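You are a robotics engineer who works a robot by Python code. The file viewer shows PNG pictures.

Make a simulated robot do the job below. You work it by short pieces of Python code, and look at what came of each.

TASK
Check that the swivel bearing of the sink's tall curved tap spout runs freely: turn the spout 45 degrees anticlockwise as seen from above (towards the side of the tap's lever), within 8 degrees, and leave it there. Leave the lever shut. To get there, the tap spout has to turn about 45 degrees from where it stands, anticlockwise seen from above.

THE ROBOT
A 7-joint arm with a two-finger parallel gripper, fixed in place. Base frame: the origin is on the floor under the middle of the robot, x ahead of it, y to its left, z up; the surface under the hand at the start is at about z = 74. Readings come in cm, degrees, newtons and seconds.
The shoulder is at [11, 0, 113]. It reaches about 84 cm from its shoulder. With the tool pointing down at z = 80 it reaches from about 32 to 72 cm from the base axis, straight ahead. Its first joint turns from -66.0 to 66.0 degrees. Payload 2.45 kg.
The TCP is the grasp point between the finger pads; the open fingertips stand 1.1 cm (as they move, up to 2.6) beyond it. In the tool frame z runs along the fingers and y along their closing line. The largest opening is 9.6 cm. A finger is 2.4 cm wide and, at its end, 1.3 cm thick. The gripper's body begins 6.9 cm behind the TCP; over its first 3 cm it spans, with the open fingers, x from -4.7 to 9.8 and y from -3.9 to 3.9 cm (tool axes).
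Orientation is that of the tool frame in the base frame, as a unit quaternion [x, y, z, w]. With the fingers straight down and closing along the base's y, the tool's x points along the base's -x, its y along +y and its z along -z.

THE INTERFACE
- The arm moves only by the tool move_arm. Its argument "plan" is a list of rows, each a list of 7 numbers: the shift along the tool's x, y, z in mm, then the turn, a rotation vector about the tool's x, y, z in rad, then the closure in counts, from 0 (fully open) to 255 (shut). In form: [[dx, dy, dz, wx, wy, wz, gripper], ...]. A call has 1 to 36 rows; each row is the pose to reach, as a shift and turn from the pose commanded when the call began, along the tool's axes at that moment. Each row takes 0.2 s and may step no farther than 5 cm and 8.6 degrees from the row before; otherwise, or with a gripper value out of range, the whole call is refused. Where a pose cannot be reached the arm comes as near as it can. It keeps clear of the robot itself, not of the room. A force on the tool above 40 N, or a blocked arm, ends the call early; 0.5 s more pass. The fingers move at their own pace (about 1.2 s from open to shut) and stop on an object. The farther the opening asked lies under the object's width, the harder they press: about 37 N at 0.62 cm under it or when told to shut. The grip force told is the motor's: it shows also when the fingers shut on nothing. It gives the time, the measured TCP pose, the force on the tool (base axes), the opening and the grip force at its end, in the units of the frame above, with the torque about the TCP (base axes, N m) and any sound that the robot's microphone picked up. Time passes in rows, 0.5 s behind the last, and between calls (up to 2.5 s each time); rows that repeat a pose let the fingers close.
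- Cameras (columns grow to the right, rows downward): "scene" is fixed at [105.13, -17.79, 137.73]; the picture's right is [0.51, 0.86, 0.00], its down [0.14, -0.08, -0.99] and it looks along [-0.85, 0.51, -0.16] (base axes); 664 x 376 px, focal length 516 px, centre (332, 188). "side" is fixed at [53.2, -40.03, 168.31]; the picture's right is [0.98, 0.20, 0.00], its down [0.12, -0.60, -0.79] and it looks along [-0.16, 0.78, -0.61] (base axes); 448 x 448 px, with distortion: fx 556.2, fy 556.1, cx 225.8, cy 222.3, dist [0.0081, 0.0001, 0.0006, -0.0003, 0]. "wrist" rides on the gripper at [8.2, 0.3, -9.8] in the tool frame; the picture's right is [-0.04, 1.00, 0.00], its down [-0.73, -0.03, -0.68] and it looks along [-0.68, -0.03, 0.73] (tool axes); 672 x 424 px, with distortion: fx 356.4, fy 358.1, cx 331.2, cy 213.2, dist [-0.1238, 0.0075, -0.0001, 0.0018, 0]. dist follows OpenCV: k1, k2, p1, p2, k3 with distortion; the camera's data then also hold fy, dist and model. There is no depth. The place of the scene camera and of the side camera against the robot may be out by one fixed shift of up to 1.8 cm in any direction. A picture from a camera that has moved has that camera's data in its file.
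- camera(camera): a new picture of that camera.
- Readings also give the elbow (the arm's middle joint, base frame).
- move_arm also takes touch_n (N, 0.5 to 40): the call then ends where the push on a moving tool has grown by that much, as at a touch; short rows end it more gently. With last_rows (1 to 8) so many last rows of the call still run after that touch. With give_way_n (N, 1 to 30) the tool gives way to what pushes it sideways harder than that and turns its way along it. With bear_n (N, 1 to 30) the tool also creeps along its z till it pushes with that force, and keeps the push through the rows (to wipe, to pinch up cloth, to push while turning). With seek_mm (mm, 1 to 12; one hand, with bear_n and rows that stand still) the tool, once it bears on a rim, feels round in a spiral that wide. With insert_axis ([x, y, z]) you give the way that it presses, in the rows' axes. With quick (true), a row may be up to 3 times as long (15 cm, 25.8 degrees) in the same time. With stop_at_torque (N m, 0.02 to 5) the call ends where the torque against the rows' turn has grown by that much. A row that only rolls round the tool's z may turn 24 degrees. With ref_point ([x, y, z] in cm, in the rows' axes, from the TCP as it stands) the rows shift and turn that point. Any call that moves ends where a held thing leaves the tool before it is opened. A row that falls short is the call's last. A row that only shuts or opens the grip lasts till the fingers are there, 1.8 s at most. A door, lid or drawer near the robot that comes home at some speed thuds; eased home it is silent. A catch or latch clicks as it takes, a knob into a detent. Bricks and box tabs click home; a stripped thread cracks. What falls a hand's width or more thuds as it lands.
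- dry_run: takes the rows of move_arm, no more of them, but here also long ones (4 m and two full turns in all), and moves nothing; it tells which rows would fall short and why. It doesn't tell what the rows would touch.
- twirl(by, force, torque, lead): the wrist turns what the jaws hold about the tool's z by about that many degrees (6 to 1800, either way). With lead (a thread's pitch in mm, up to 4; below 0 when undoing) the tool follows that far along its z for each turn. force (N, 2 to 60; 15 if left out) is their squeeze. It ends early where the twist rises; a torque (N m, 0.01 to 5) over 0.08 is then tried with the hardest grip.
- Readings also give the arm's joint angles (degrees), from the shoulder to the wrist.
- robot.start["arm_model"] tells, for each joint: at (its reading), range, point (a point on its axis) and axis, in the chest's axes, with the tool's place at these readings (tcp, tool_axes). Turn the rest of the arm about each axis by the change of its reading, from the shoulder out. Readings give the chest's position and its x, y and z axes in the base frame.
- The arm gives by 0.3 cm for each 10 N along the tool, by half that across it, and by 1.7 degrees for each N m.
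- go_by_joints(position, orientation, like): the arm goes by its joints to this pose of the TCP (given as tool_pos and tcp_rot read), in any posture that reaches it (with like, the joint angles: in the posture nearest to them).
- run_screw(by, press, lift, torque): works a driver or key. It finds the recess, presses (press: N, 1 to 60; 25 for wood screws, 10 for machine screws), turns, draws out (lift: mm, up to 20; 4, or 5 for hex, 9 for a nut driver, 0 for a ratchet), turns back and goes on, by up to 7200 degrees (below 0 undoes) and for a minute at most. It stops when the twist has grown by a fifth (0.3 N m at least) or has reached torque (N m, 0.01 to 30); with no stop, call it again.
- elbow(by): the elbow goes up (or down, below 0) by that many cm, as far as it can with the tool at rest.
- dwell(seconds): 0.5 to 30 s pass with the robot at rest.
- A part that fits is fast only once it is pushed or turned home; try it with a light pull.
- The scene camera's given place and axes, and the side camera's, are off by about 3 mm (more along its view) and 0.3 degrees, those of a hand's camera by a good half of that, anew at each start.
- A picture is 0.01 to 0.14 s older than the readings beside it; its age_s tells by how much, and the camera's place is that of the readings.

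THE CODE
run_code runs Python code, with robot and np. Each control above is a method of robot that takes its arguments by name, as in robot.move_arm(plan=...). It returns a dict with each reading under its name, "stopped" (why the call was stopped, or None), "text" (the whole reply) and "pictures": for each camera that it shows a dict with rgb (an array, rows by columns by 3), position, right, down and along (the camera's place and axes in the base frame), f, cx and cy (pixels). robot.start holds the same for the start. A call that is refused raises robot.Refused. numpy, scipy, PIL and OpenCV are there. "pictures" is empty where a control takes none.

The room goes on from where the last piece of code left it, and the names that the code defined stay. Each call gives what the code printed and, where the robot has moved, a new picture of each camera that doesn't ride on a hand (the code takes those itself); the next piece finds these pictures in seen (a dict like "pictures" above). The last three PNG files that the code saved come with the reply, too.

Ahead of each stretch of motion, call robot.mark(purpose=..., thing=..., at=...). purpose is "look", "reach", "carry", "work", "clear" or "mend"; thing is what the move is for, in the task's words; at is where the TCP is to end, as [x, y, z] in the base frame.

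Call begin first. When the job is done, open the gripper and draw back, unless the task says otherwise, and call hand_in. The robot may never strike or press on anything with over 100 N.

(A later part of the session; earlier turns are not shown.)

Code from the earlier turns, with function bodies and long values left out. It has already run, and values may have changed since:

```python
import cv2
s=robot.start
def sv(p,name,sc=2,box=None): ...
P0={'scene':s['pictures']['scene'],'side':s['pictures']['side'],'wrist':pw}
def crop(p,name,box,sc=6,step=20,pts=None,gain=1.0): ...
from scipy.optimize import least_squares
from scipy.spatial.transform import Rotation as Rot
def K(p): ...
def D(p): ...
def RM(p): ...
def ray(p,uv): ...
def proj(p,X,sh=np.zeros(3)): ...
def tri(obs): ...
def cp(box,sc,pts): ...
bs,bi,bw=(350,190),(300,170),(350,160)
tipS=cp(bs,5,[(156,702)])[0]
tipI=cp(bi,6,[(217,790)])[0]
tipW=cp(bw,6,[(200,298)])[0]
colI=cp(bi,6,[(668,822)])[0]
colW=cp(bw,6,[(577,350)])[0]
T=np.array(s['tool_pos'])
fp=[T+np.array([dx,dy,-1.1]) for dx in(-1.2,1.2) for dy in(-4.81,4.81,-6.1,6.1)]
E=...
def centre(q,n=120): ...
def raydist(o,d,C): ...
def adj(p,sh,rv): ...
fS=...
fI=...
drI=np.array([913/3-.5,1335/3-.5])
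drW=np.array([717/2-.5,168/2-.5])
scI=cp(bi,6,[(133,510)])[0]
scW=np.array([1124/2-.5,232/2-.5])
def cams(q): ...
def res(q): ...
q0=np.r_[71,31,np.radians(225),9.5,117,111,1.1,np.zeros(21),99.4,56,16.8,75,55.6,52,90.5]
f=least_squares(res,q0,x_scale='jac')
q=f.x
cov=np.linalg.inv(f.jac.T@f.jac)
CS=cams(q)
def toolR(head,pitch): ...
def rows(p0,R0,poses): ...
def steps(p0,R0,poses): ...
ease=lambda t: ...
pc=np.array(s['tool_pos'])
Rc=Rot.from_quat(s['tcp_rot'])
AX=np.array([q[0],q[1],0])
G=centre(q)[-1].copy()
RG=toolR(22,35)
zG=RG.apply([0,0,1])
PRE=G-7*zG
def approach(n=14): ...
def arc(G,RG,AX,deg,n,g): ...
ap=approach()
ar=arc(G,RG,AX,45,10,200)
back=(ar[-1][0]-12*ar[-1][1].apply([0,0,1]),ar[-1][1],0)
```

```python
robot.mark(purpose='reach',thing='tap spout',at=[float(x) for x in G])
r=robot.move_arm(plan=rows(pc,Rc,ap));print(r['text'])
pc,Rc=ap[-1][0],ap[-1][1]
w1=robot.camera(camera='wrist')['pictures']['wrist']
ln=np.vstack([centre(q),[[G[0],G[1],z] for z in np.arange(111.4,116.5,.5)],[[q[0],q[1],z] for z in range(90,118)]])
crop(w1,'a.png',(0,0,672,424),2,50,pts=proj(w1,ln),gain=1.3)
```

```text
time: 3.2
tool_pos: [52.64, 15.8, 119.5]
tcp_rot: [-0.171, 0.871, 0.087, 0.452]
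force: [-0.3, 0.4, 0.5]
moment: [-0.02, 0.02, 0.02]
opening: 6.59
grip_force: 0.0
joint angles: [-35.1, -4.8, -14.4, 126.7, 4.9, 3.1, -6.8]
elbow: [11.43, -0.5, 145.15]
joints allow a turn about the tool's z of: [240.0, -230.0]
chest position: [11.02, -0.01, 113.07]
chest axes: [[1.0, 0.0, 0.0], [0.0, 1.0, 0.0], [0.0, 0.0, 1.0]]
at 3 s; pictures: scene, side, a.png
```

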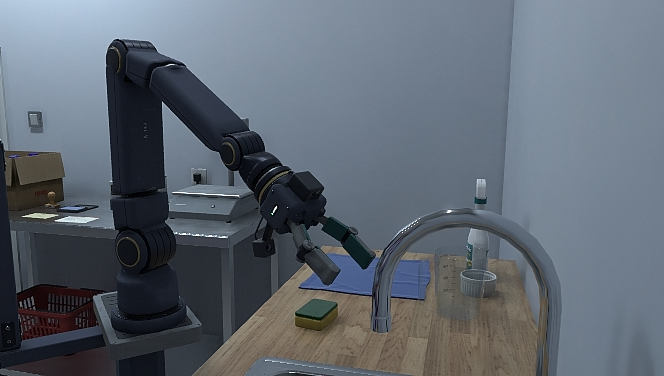

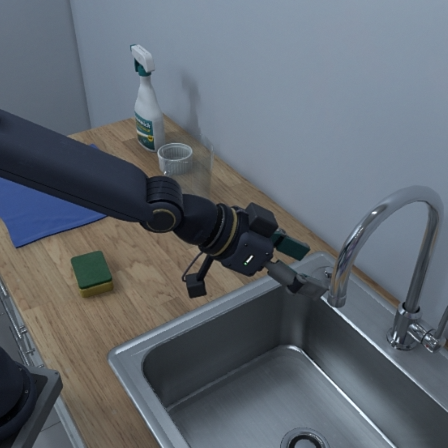

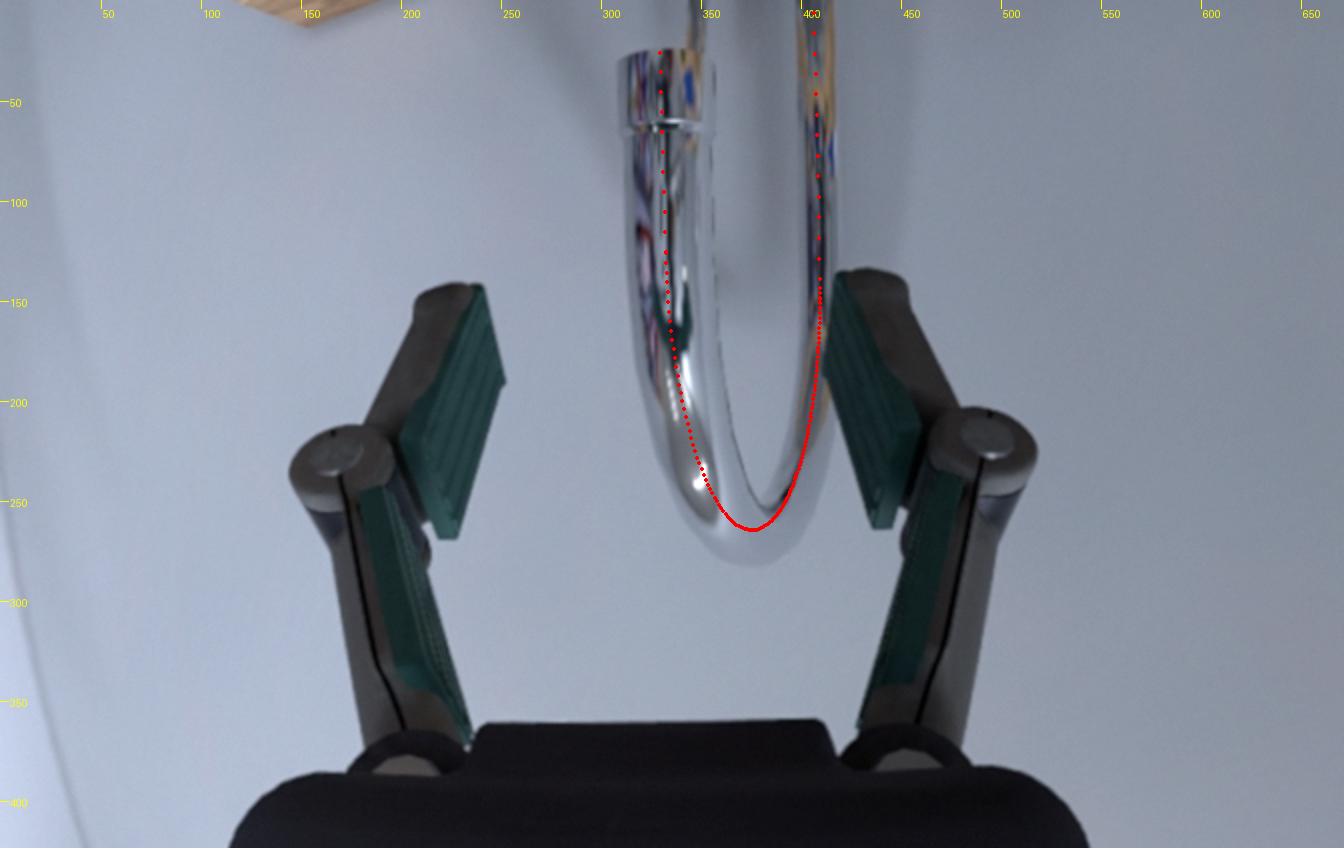

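```python
E1=cp((0,0),2,[(624,150),(714,150),(627,250),(717,250),(635,340),(721,340),(655,440),(731,430),(680,510),(712,552),(750,566),(790,552),(768,510),(820,490),(800,60),(835,60),(806,160),(838,160),(807,250),(838,250),(803,370)])
tip1=cp((0,0),2,[(666,58)])[0]
Rm=Rot.from_quat(r['tcp_rot']);pm=np.array(r['tool_pos']);R00=Rot.from_quat(s['tcp_rot'])
def wadj(w,Rm,q):
    Rr=Rm*R00.inv();return adj(w,Rr.apply(q[22:25]),Rr.apply(q[25:28]))
def res2(q):
    c=wadj(w1,Rm,q);C=centre(q)
    return np.r_[res(q),(raydist(c['position'],ray(c,E1),C)-q[6])/0.07,(proj(c,C[-1])[0]-tip1)/2]
f2=least_squares(res2,q,x_scale='jac');q2=f2.x
print(q2[:7],np.degrees(q2[2]),centre(q2)[-1],q2[22:28]);print(f2.fun[-23:])
for c in(w1,wadj(w1,Rm,q2)):
    print((proj(c,[pm+Rm.apply([x,y,2.1]) for x in(1.2,-1.2) for y in(-3.3,3.3)])+.5)*2)
print('in tool',Rm.inv().apply(np.r_[centre(q2)[-1][:2],115.3]-pm), 'meas-cmd',Rc.inv().apply(pm-pc))
```

```text
[ 70.908  30.957   3.922   9.31  116.633 111.566   1.014] 224.73673469768082 [ 57.681  17.85  111.566] [-0.044 -0.104 -0.117 -0.     0.001 -0.003]
[ 1.394  1.491  1.525  1.571  0.925  1.184  0.612 -0.157  1.09   0.582 -1.221 -0.846 -3.77  -2.169 -1.881 -3.243 -4.025 -3.131 -3.394 -4.305 -1.912
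  0.004  0.368]
[[492.298 279.857]
 [835.967 267.347]
 [514.139 377.092]
 [822.96  367.204]]
[[498.264 285.868]
 [843.583 272.54 ]
 [520.004 382.962]
 [830.109 372.334]]
in tool [0.297 0.014 6.868] meas-cmd [-0.194  0.013 -0.046]
at 3 s; pictures: none, as the robot has not moved
```

```python
G2=pc+Rc.apply([0.1,0.22,6.9])
ps=[(pc+(G2-pc)*ease(i/6),Rc,80+50*i/6) for i in range(1,7)]+[(G2,Rc,206)]
robot.mark(purpose='reach',thing='tap spout',at=[float(x) for x in G2])
r=robot.move_arm(plan=rows(pc,Rc,ps));print(r['text'])
pc=G2
w2=robot.camera(camera='wrist')['pictures']['wrist']
crop(w2,'a.png',(0,0,672,424),2,50,pts=proj(w2,ln),gain=1.3)
```

```text
time: 8.9
tool_pos: [57.82, 18.04, 115.4]
tcp_rot: [-0.169, 0.87, 0.089, 0.454]
force: [0.4, 0.2, 0.5]
moment: [-0.03, -0.04, -0.01]
opening: 2.22
grip_force: 21.8
joint angles: [30.4, 14.7, 57.5, 120.6, 65.6, -11.5, -72.9]
elbow: [20.47, -2.58, 143.78]
joints allow a turn about the tool's z of: [320.0, -240.0]
chest position: [11.02, -0.01, 113.07]
chest axes: [[1.0, 0.0, 0.0], [0.0, 1.0, 0.0], [0.0, 0.0, 1.0]]
at 9 s; pictures: scene, side, a.png
```

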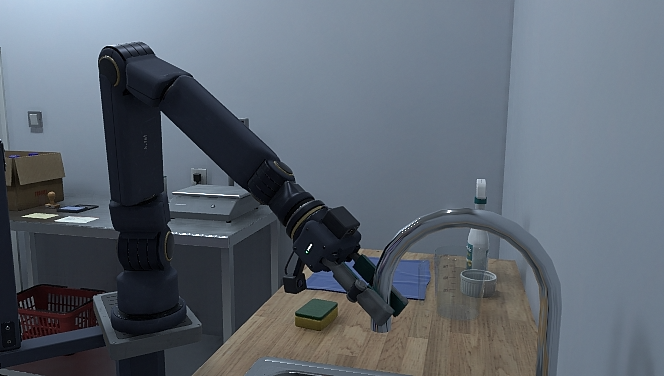

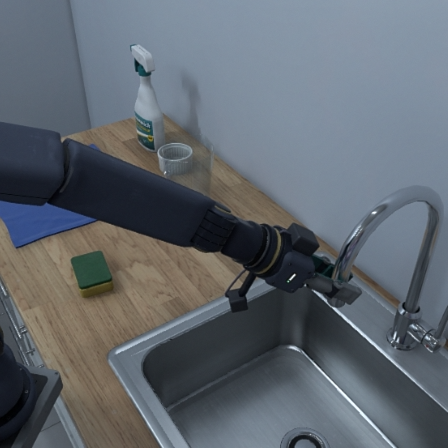

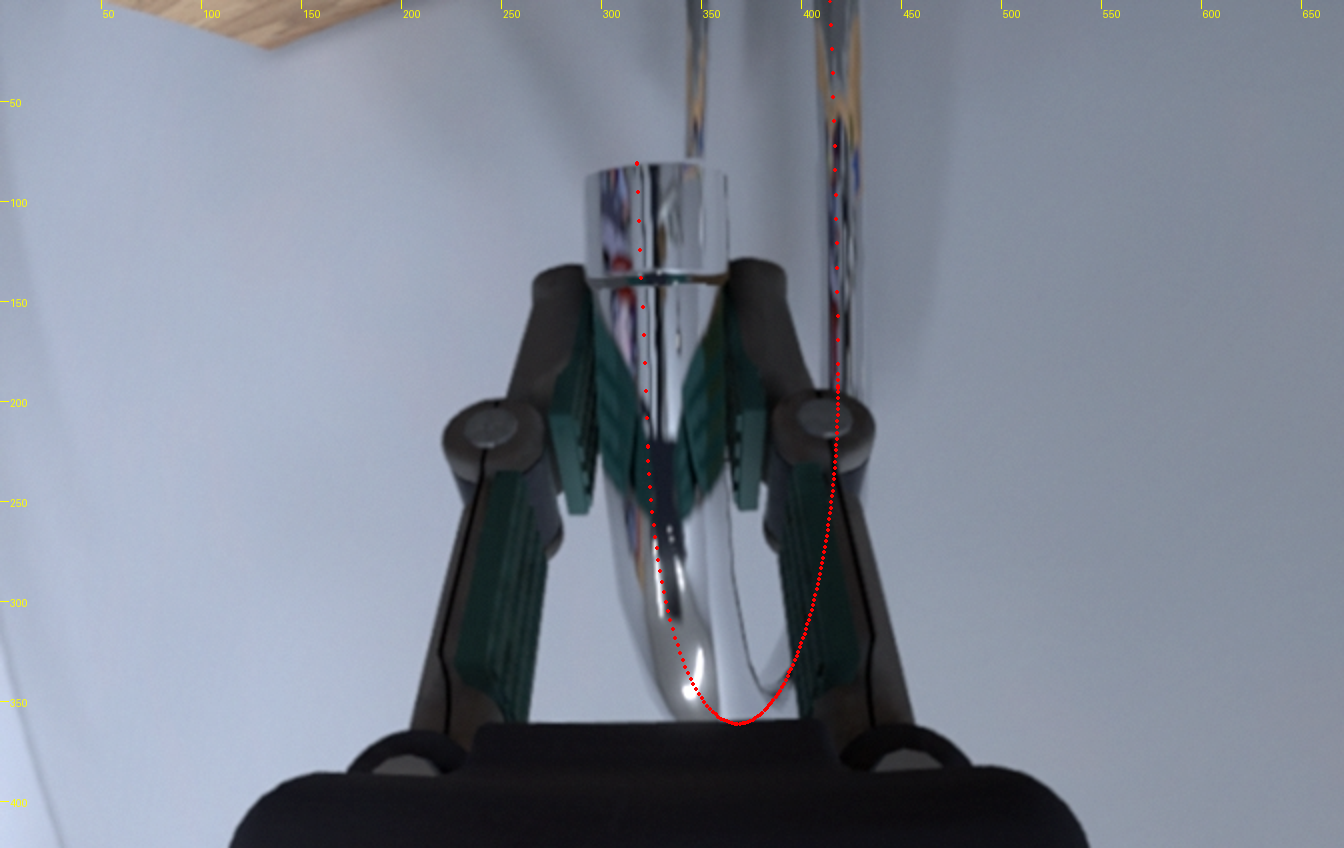

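```python
AX2=np.array([pc[0]+13.28,pc[1]+13.18,0])
ar=arc(pc,Rc,AX2,45,20,206)
d=robot.dry_run(plan=rows(pc,Rc,ar))['text'];print(AX2,d)
if 'every row is in reach' in d:
    robot.mark(purpose='work',thing='tap spout',at=[float(x) for x in ar[-1][0]])
    r=robot.move_arm(plan=rows(pc,Rc,ar),touch_n=18);print(r['text'],r['stopped'],ar[-1][0])
    w3=robot.camera(camera='wrist')['pictures']['wrist']
    q3=q.copy();q3[2]+=np.radians(45)
    crop(w3,'a.png',(0,0,672,424),2,50,pts=proj(w3,centre(q3)),gain=1.3)
```

```text
[70.962 31.24   0.   ] every row is in reach
time: 15.6
tool_pos: [70.8, 12.54, 115.38]
tcp_rot: [-0.491, 0.74, 0.255, 0.383]
force: [-0.8, -3.1, 0.3]
moment: [-0.02, 0.1, 0.16]
opening: 2.22
grip_force: 20.9
joint angles: [24.0, 48.4, 39.2, 65.0, 27.1, 53.5, -81.1]
elbow: [34.76, -9.02, 132.78]
joints allow a turn about the tool's z of: [270.0, -130.0]
chest position: [11.02, -0.02, 113.07]
chest axes: [[1.0, 0.0, 0.0], [0.0, 1.0, 0.0001], [0.0, -0.0001, 1.0]] None [ 70.891  12.53  115.275]
at 16 s; pictures: scene, side, a.png
```

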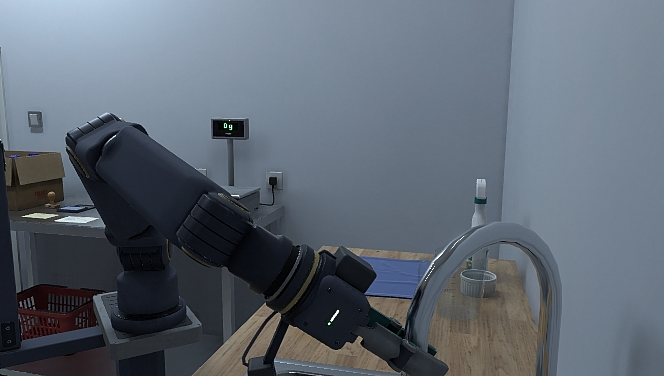

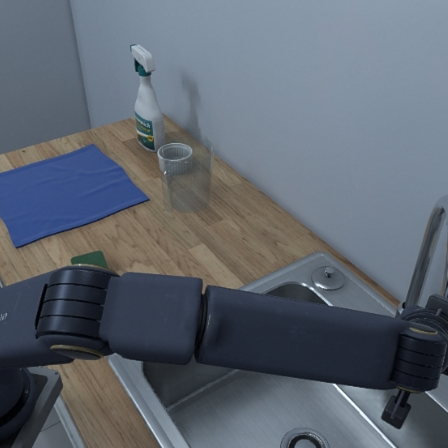

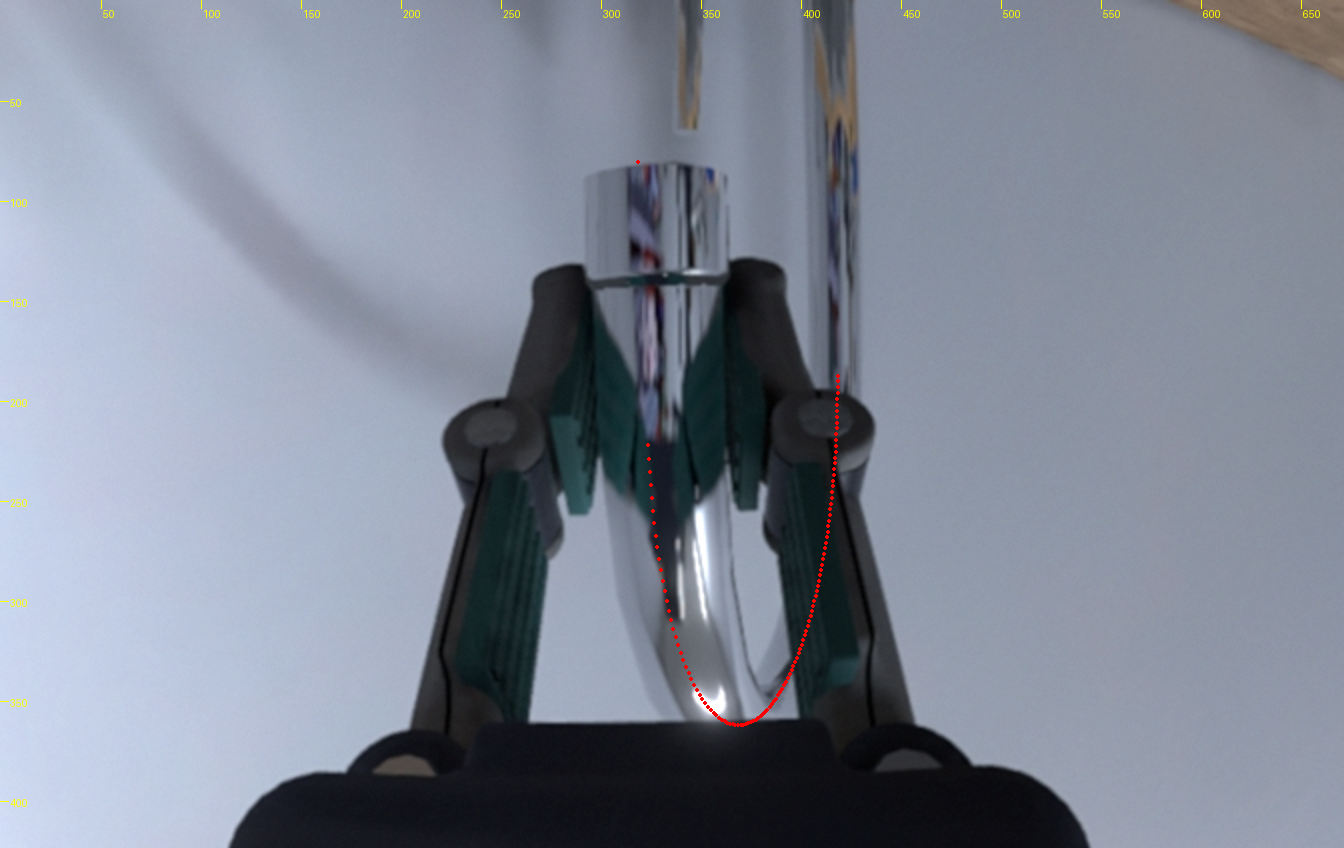

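```python
pc,Rc=ar[-1][0],ar[-1][1]
zb=Rc.apply([0,0,1]);END=pc-15*zb
ps=[(pc,Rc,120)]+[(pc+(END-pc)*ease(i/9),Rc,max(0,120-30*i)) for i in range(1,10)]
d=robot.dry_run(plan=rows(pc,Rc,ps))['text'];print(d)
if 'every row is in reach' in d:
    robot.mark(purpose='clear',thing='tap spout',at=[float(x) for x in END])
    r=robot.move_arm(plan=rows(pc,Rc,ps));print(r['text']);pc=END
    w4=robot.camera(camera='wrist')['pictures']['wrist']
    crop(w4,'a.png',(0,0,672,424),2,50,pts=proj(w4,centre(q3)),gain=1.3)
    s4=robot.camera(camera='scene')['pictures']['scene']
    pts=[]
    for dg,n in((37,25),(45,120),(53,25)):
        qq=q.copy();qq[2]+=np.radians(dg);pts+=list(proj(CS['scene'],centre(qq,n)))
    crop(s4,'b.png',(350,190,580,376),5,pts=pts)
```

```text
every row is in reach
time: 18.7
tool_pos: [66.18, 1.15, 124.03]
tcp_rot: [-0.491, 0.738, 0.257, 0.386]
force: [0.0, 0.2, 0.1]
moment: [-0.02, 0.02, 0.01]
opening: 9.63
grip_force: 0.0
joint angles: [39.0, 40.0, 41.4, 63.1, 29.5, 70.7, -82.2]
elbow: [29.73, -12.53, 136.52]
joints allow a turn about the tool's z of: [260.0, -130.0]
chest position: [11.02, -0.01, 113.07]
chest axes: [[1.0, 0.0, 0.0], [0.0, 1.0, 0.0], [0.0, 0.0, 1.0]]
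at 19 s; pictures: scene, side, a.png, b.png
```

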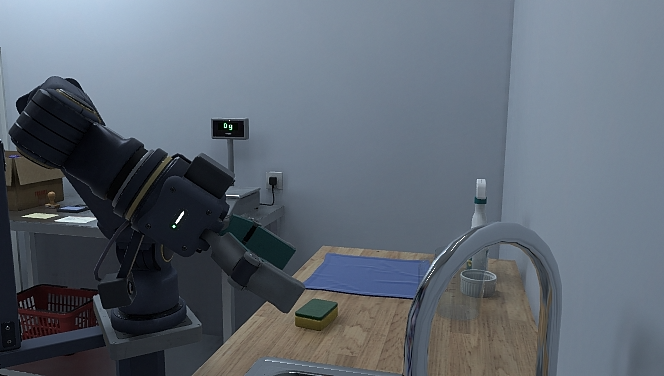

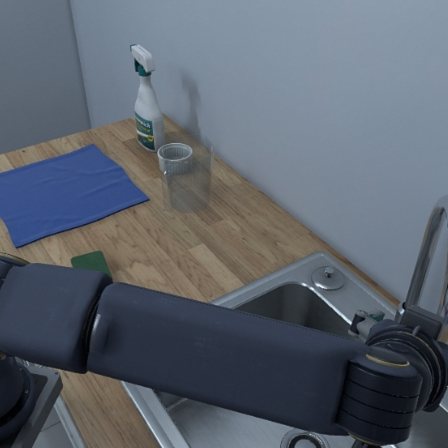

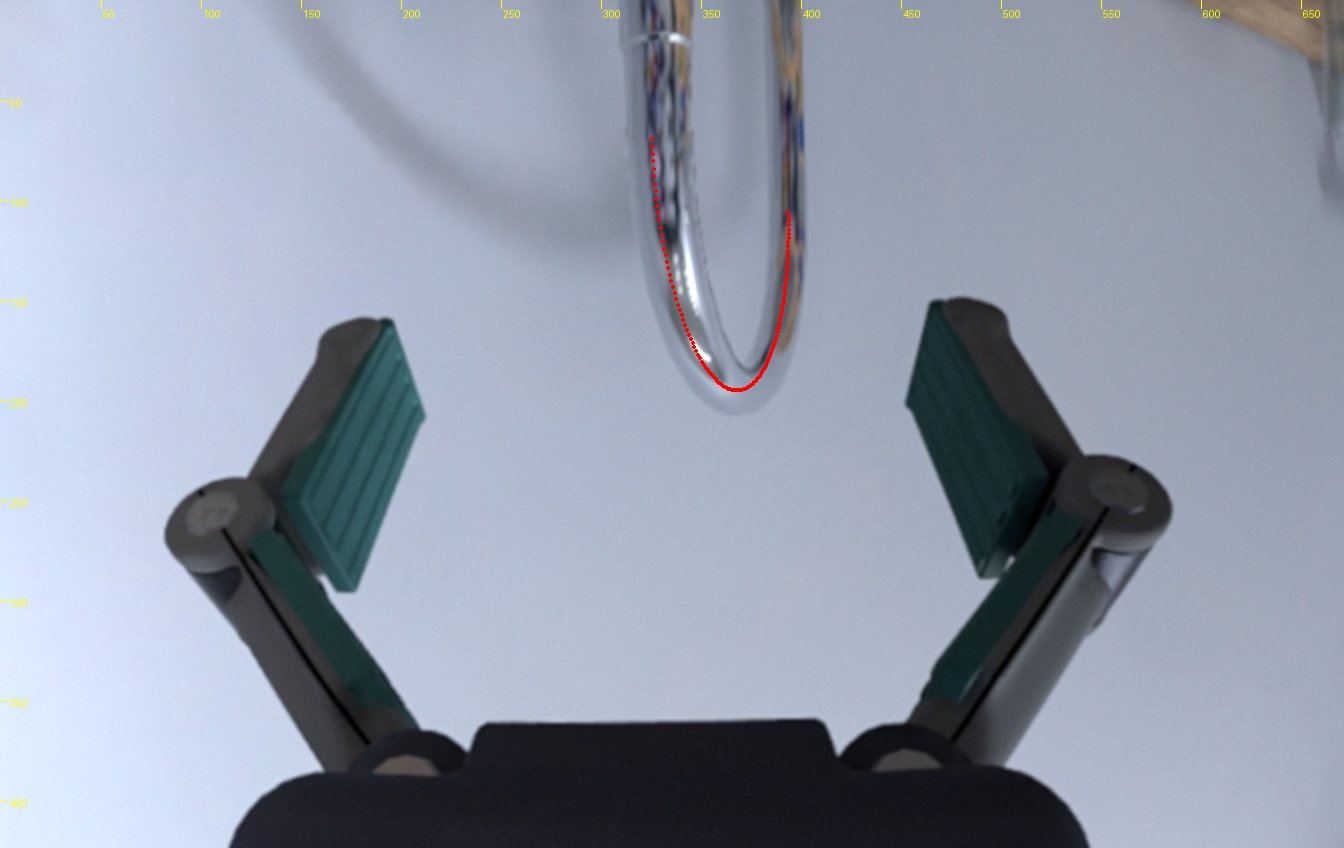

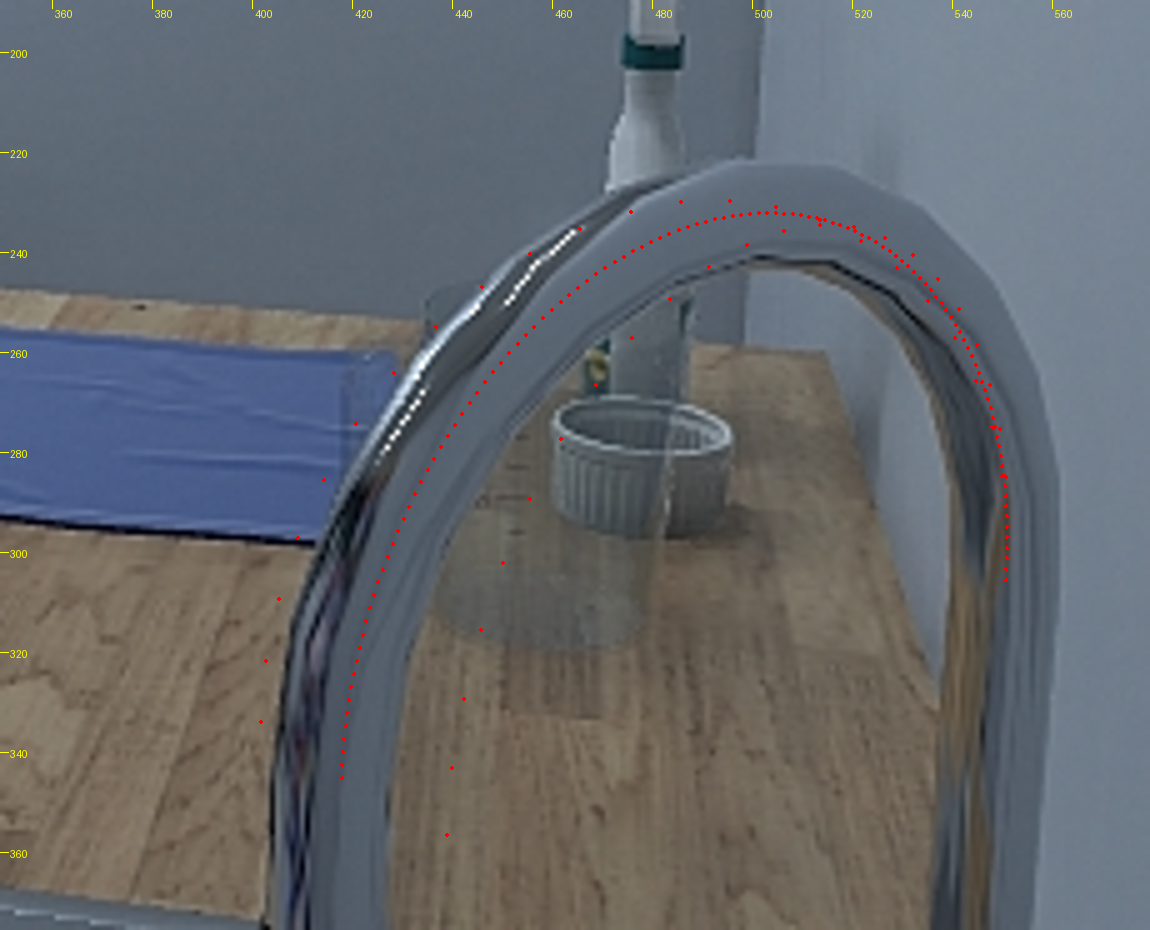

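Request:
hand_in()

```text
Handed in.
```

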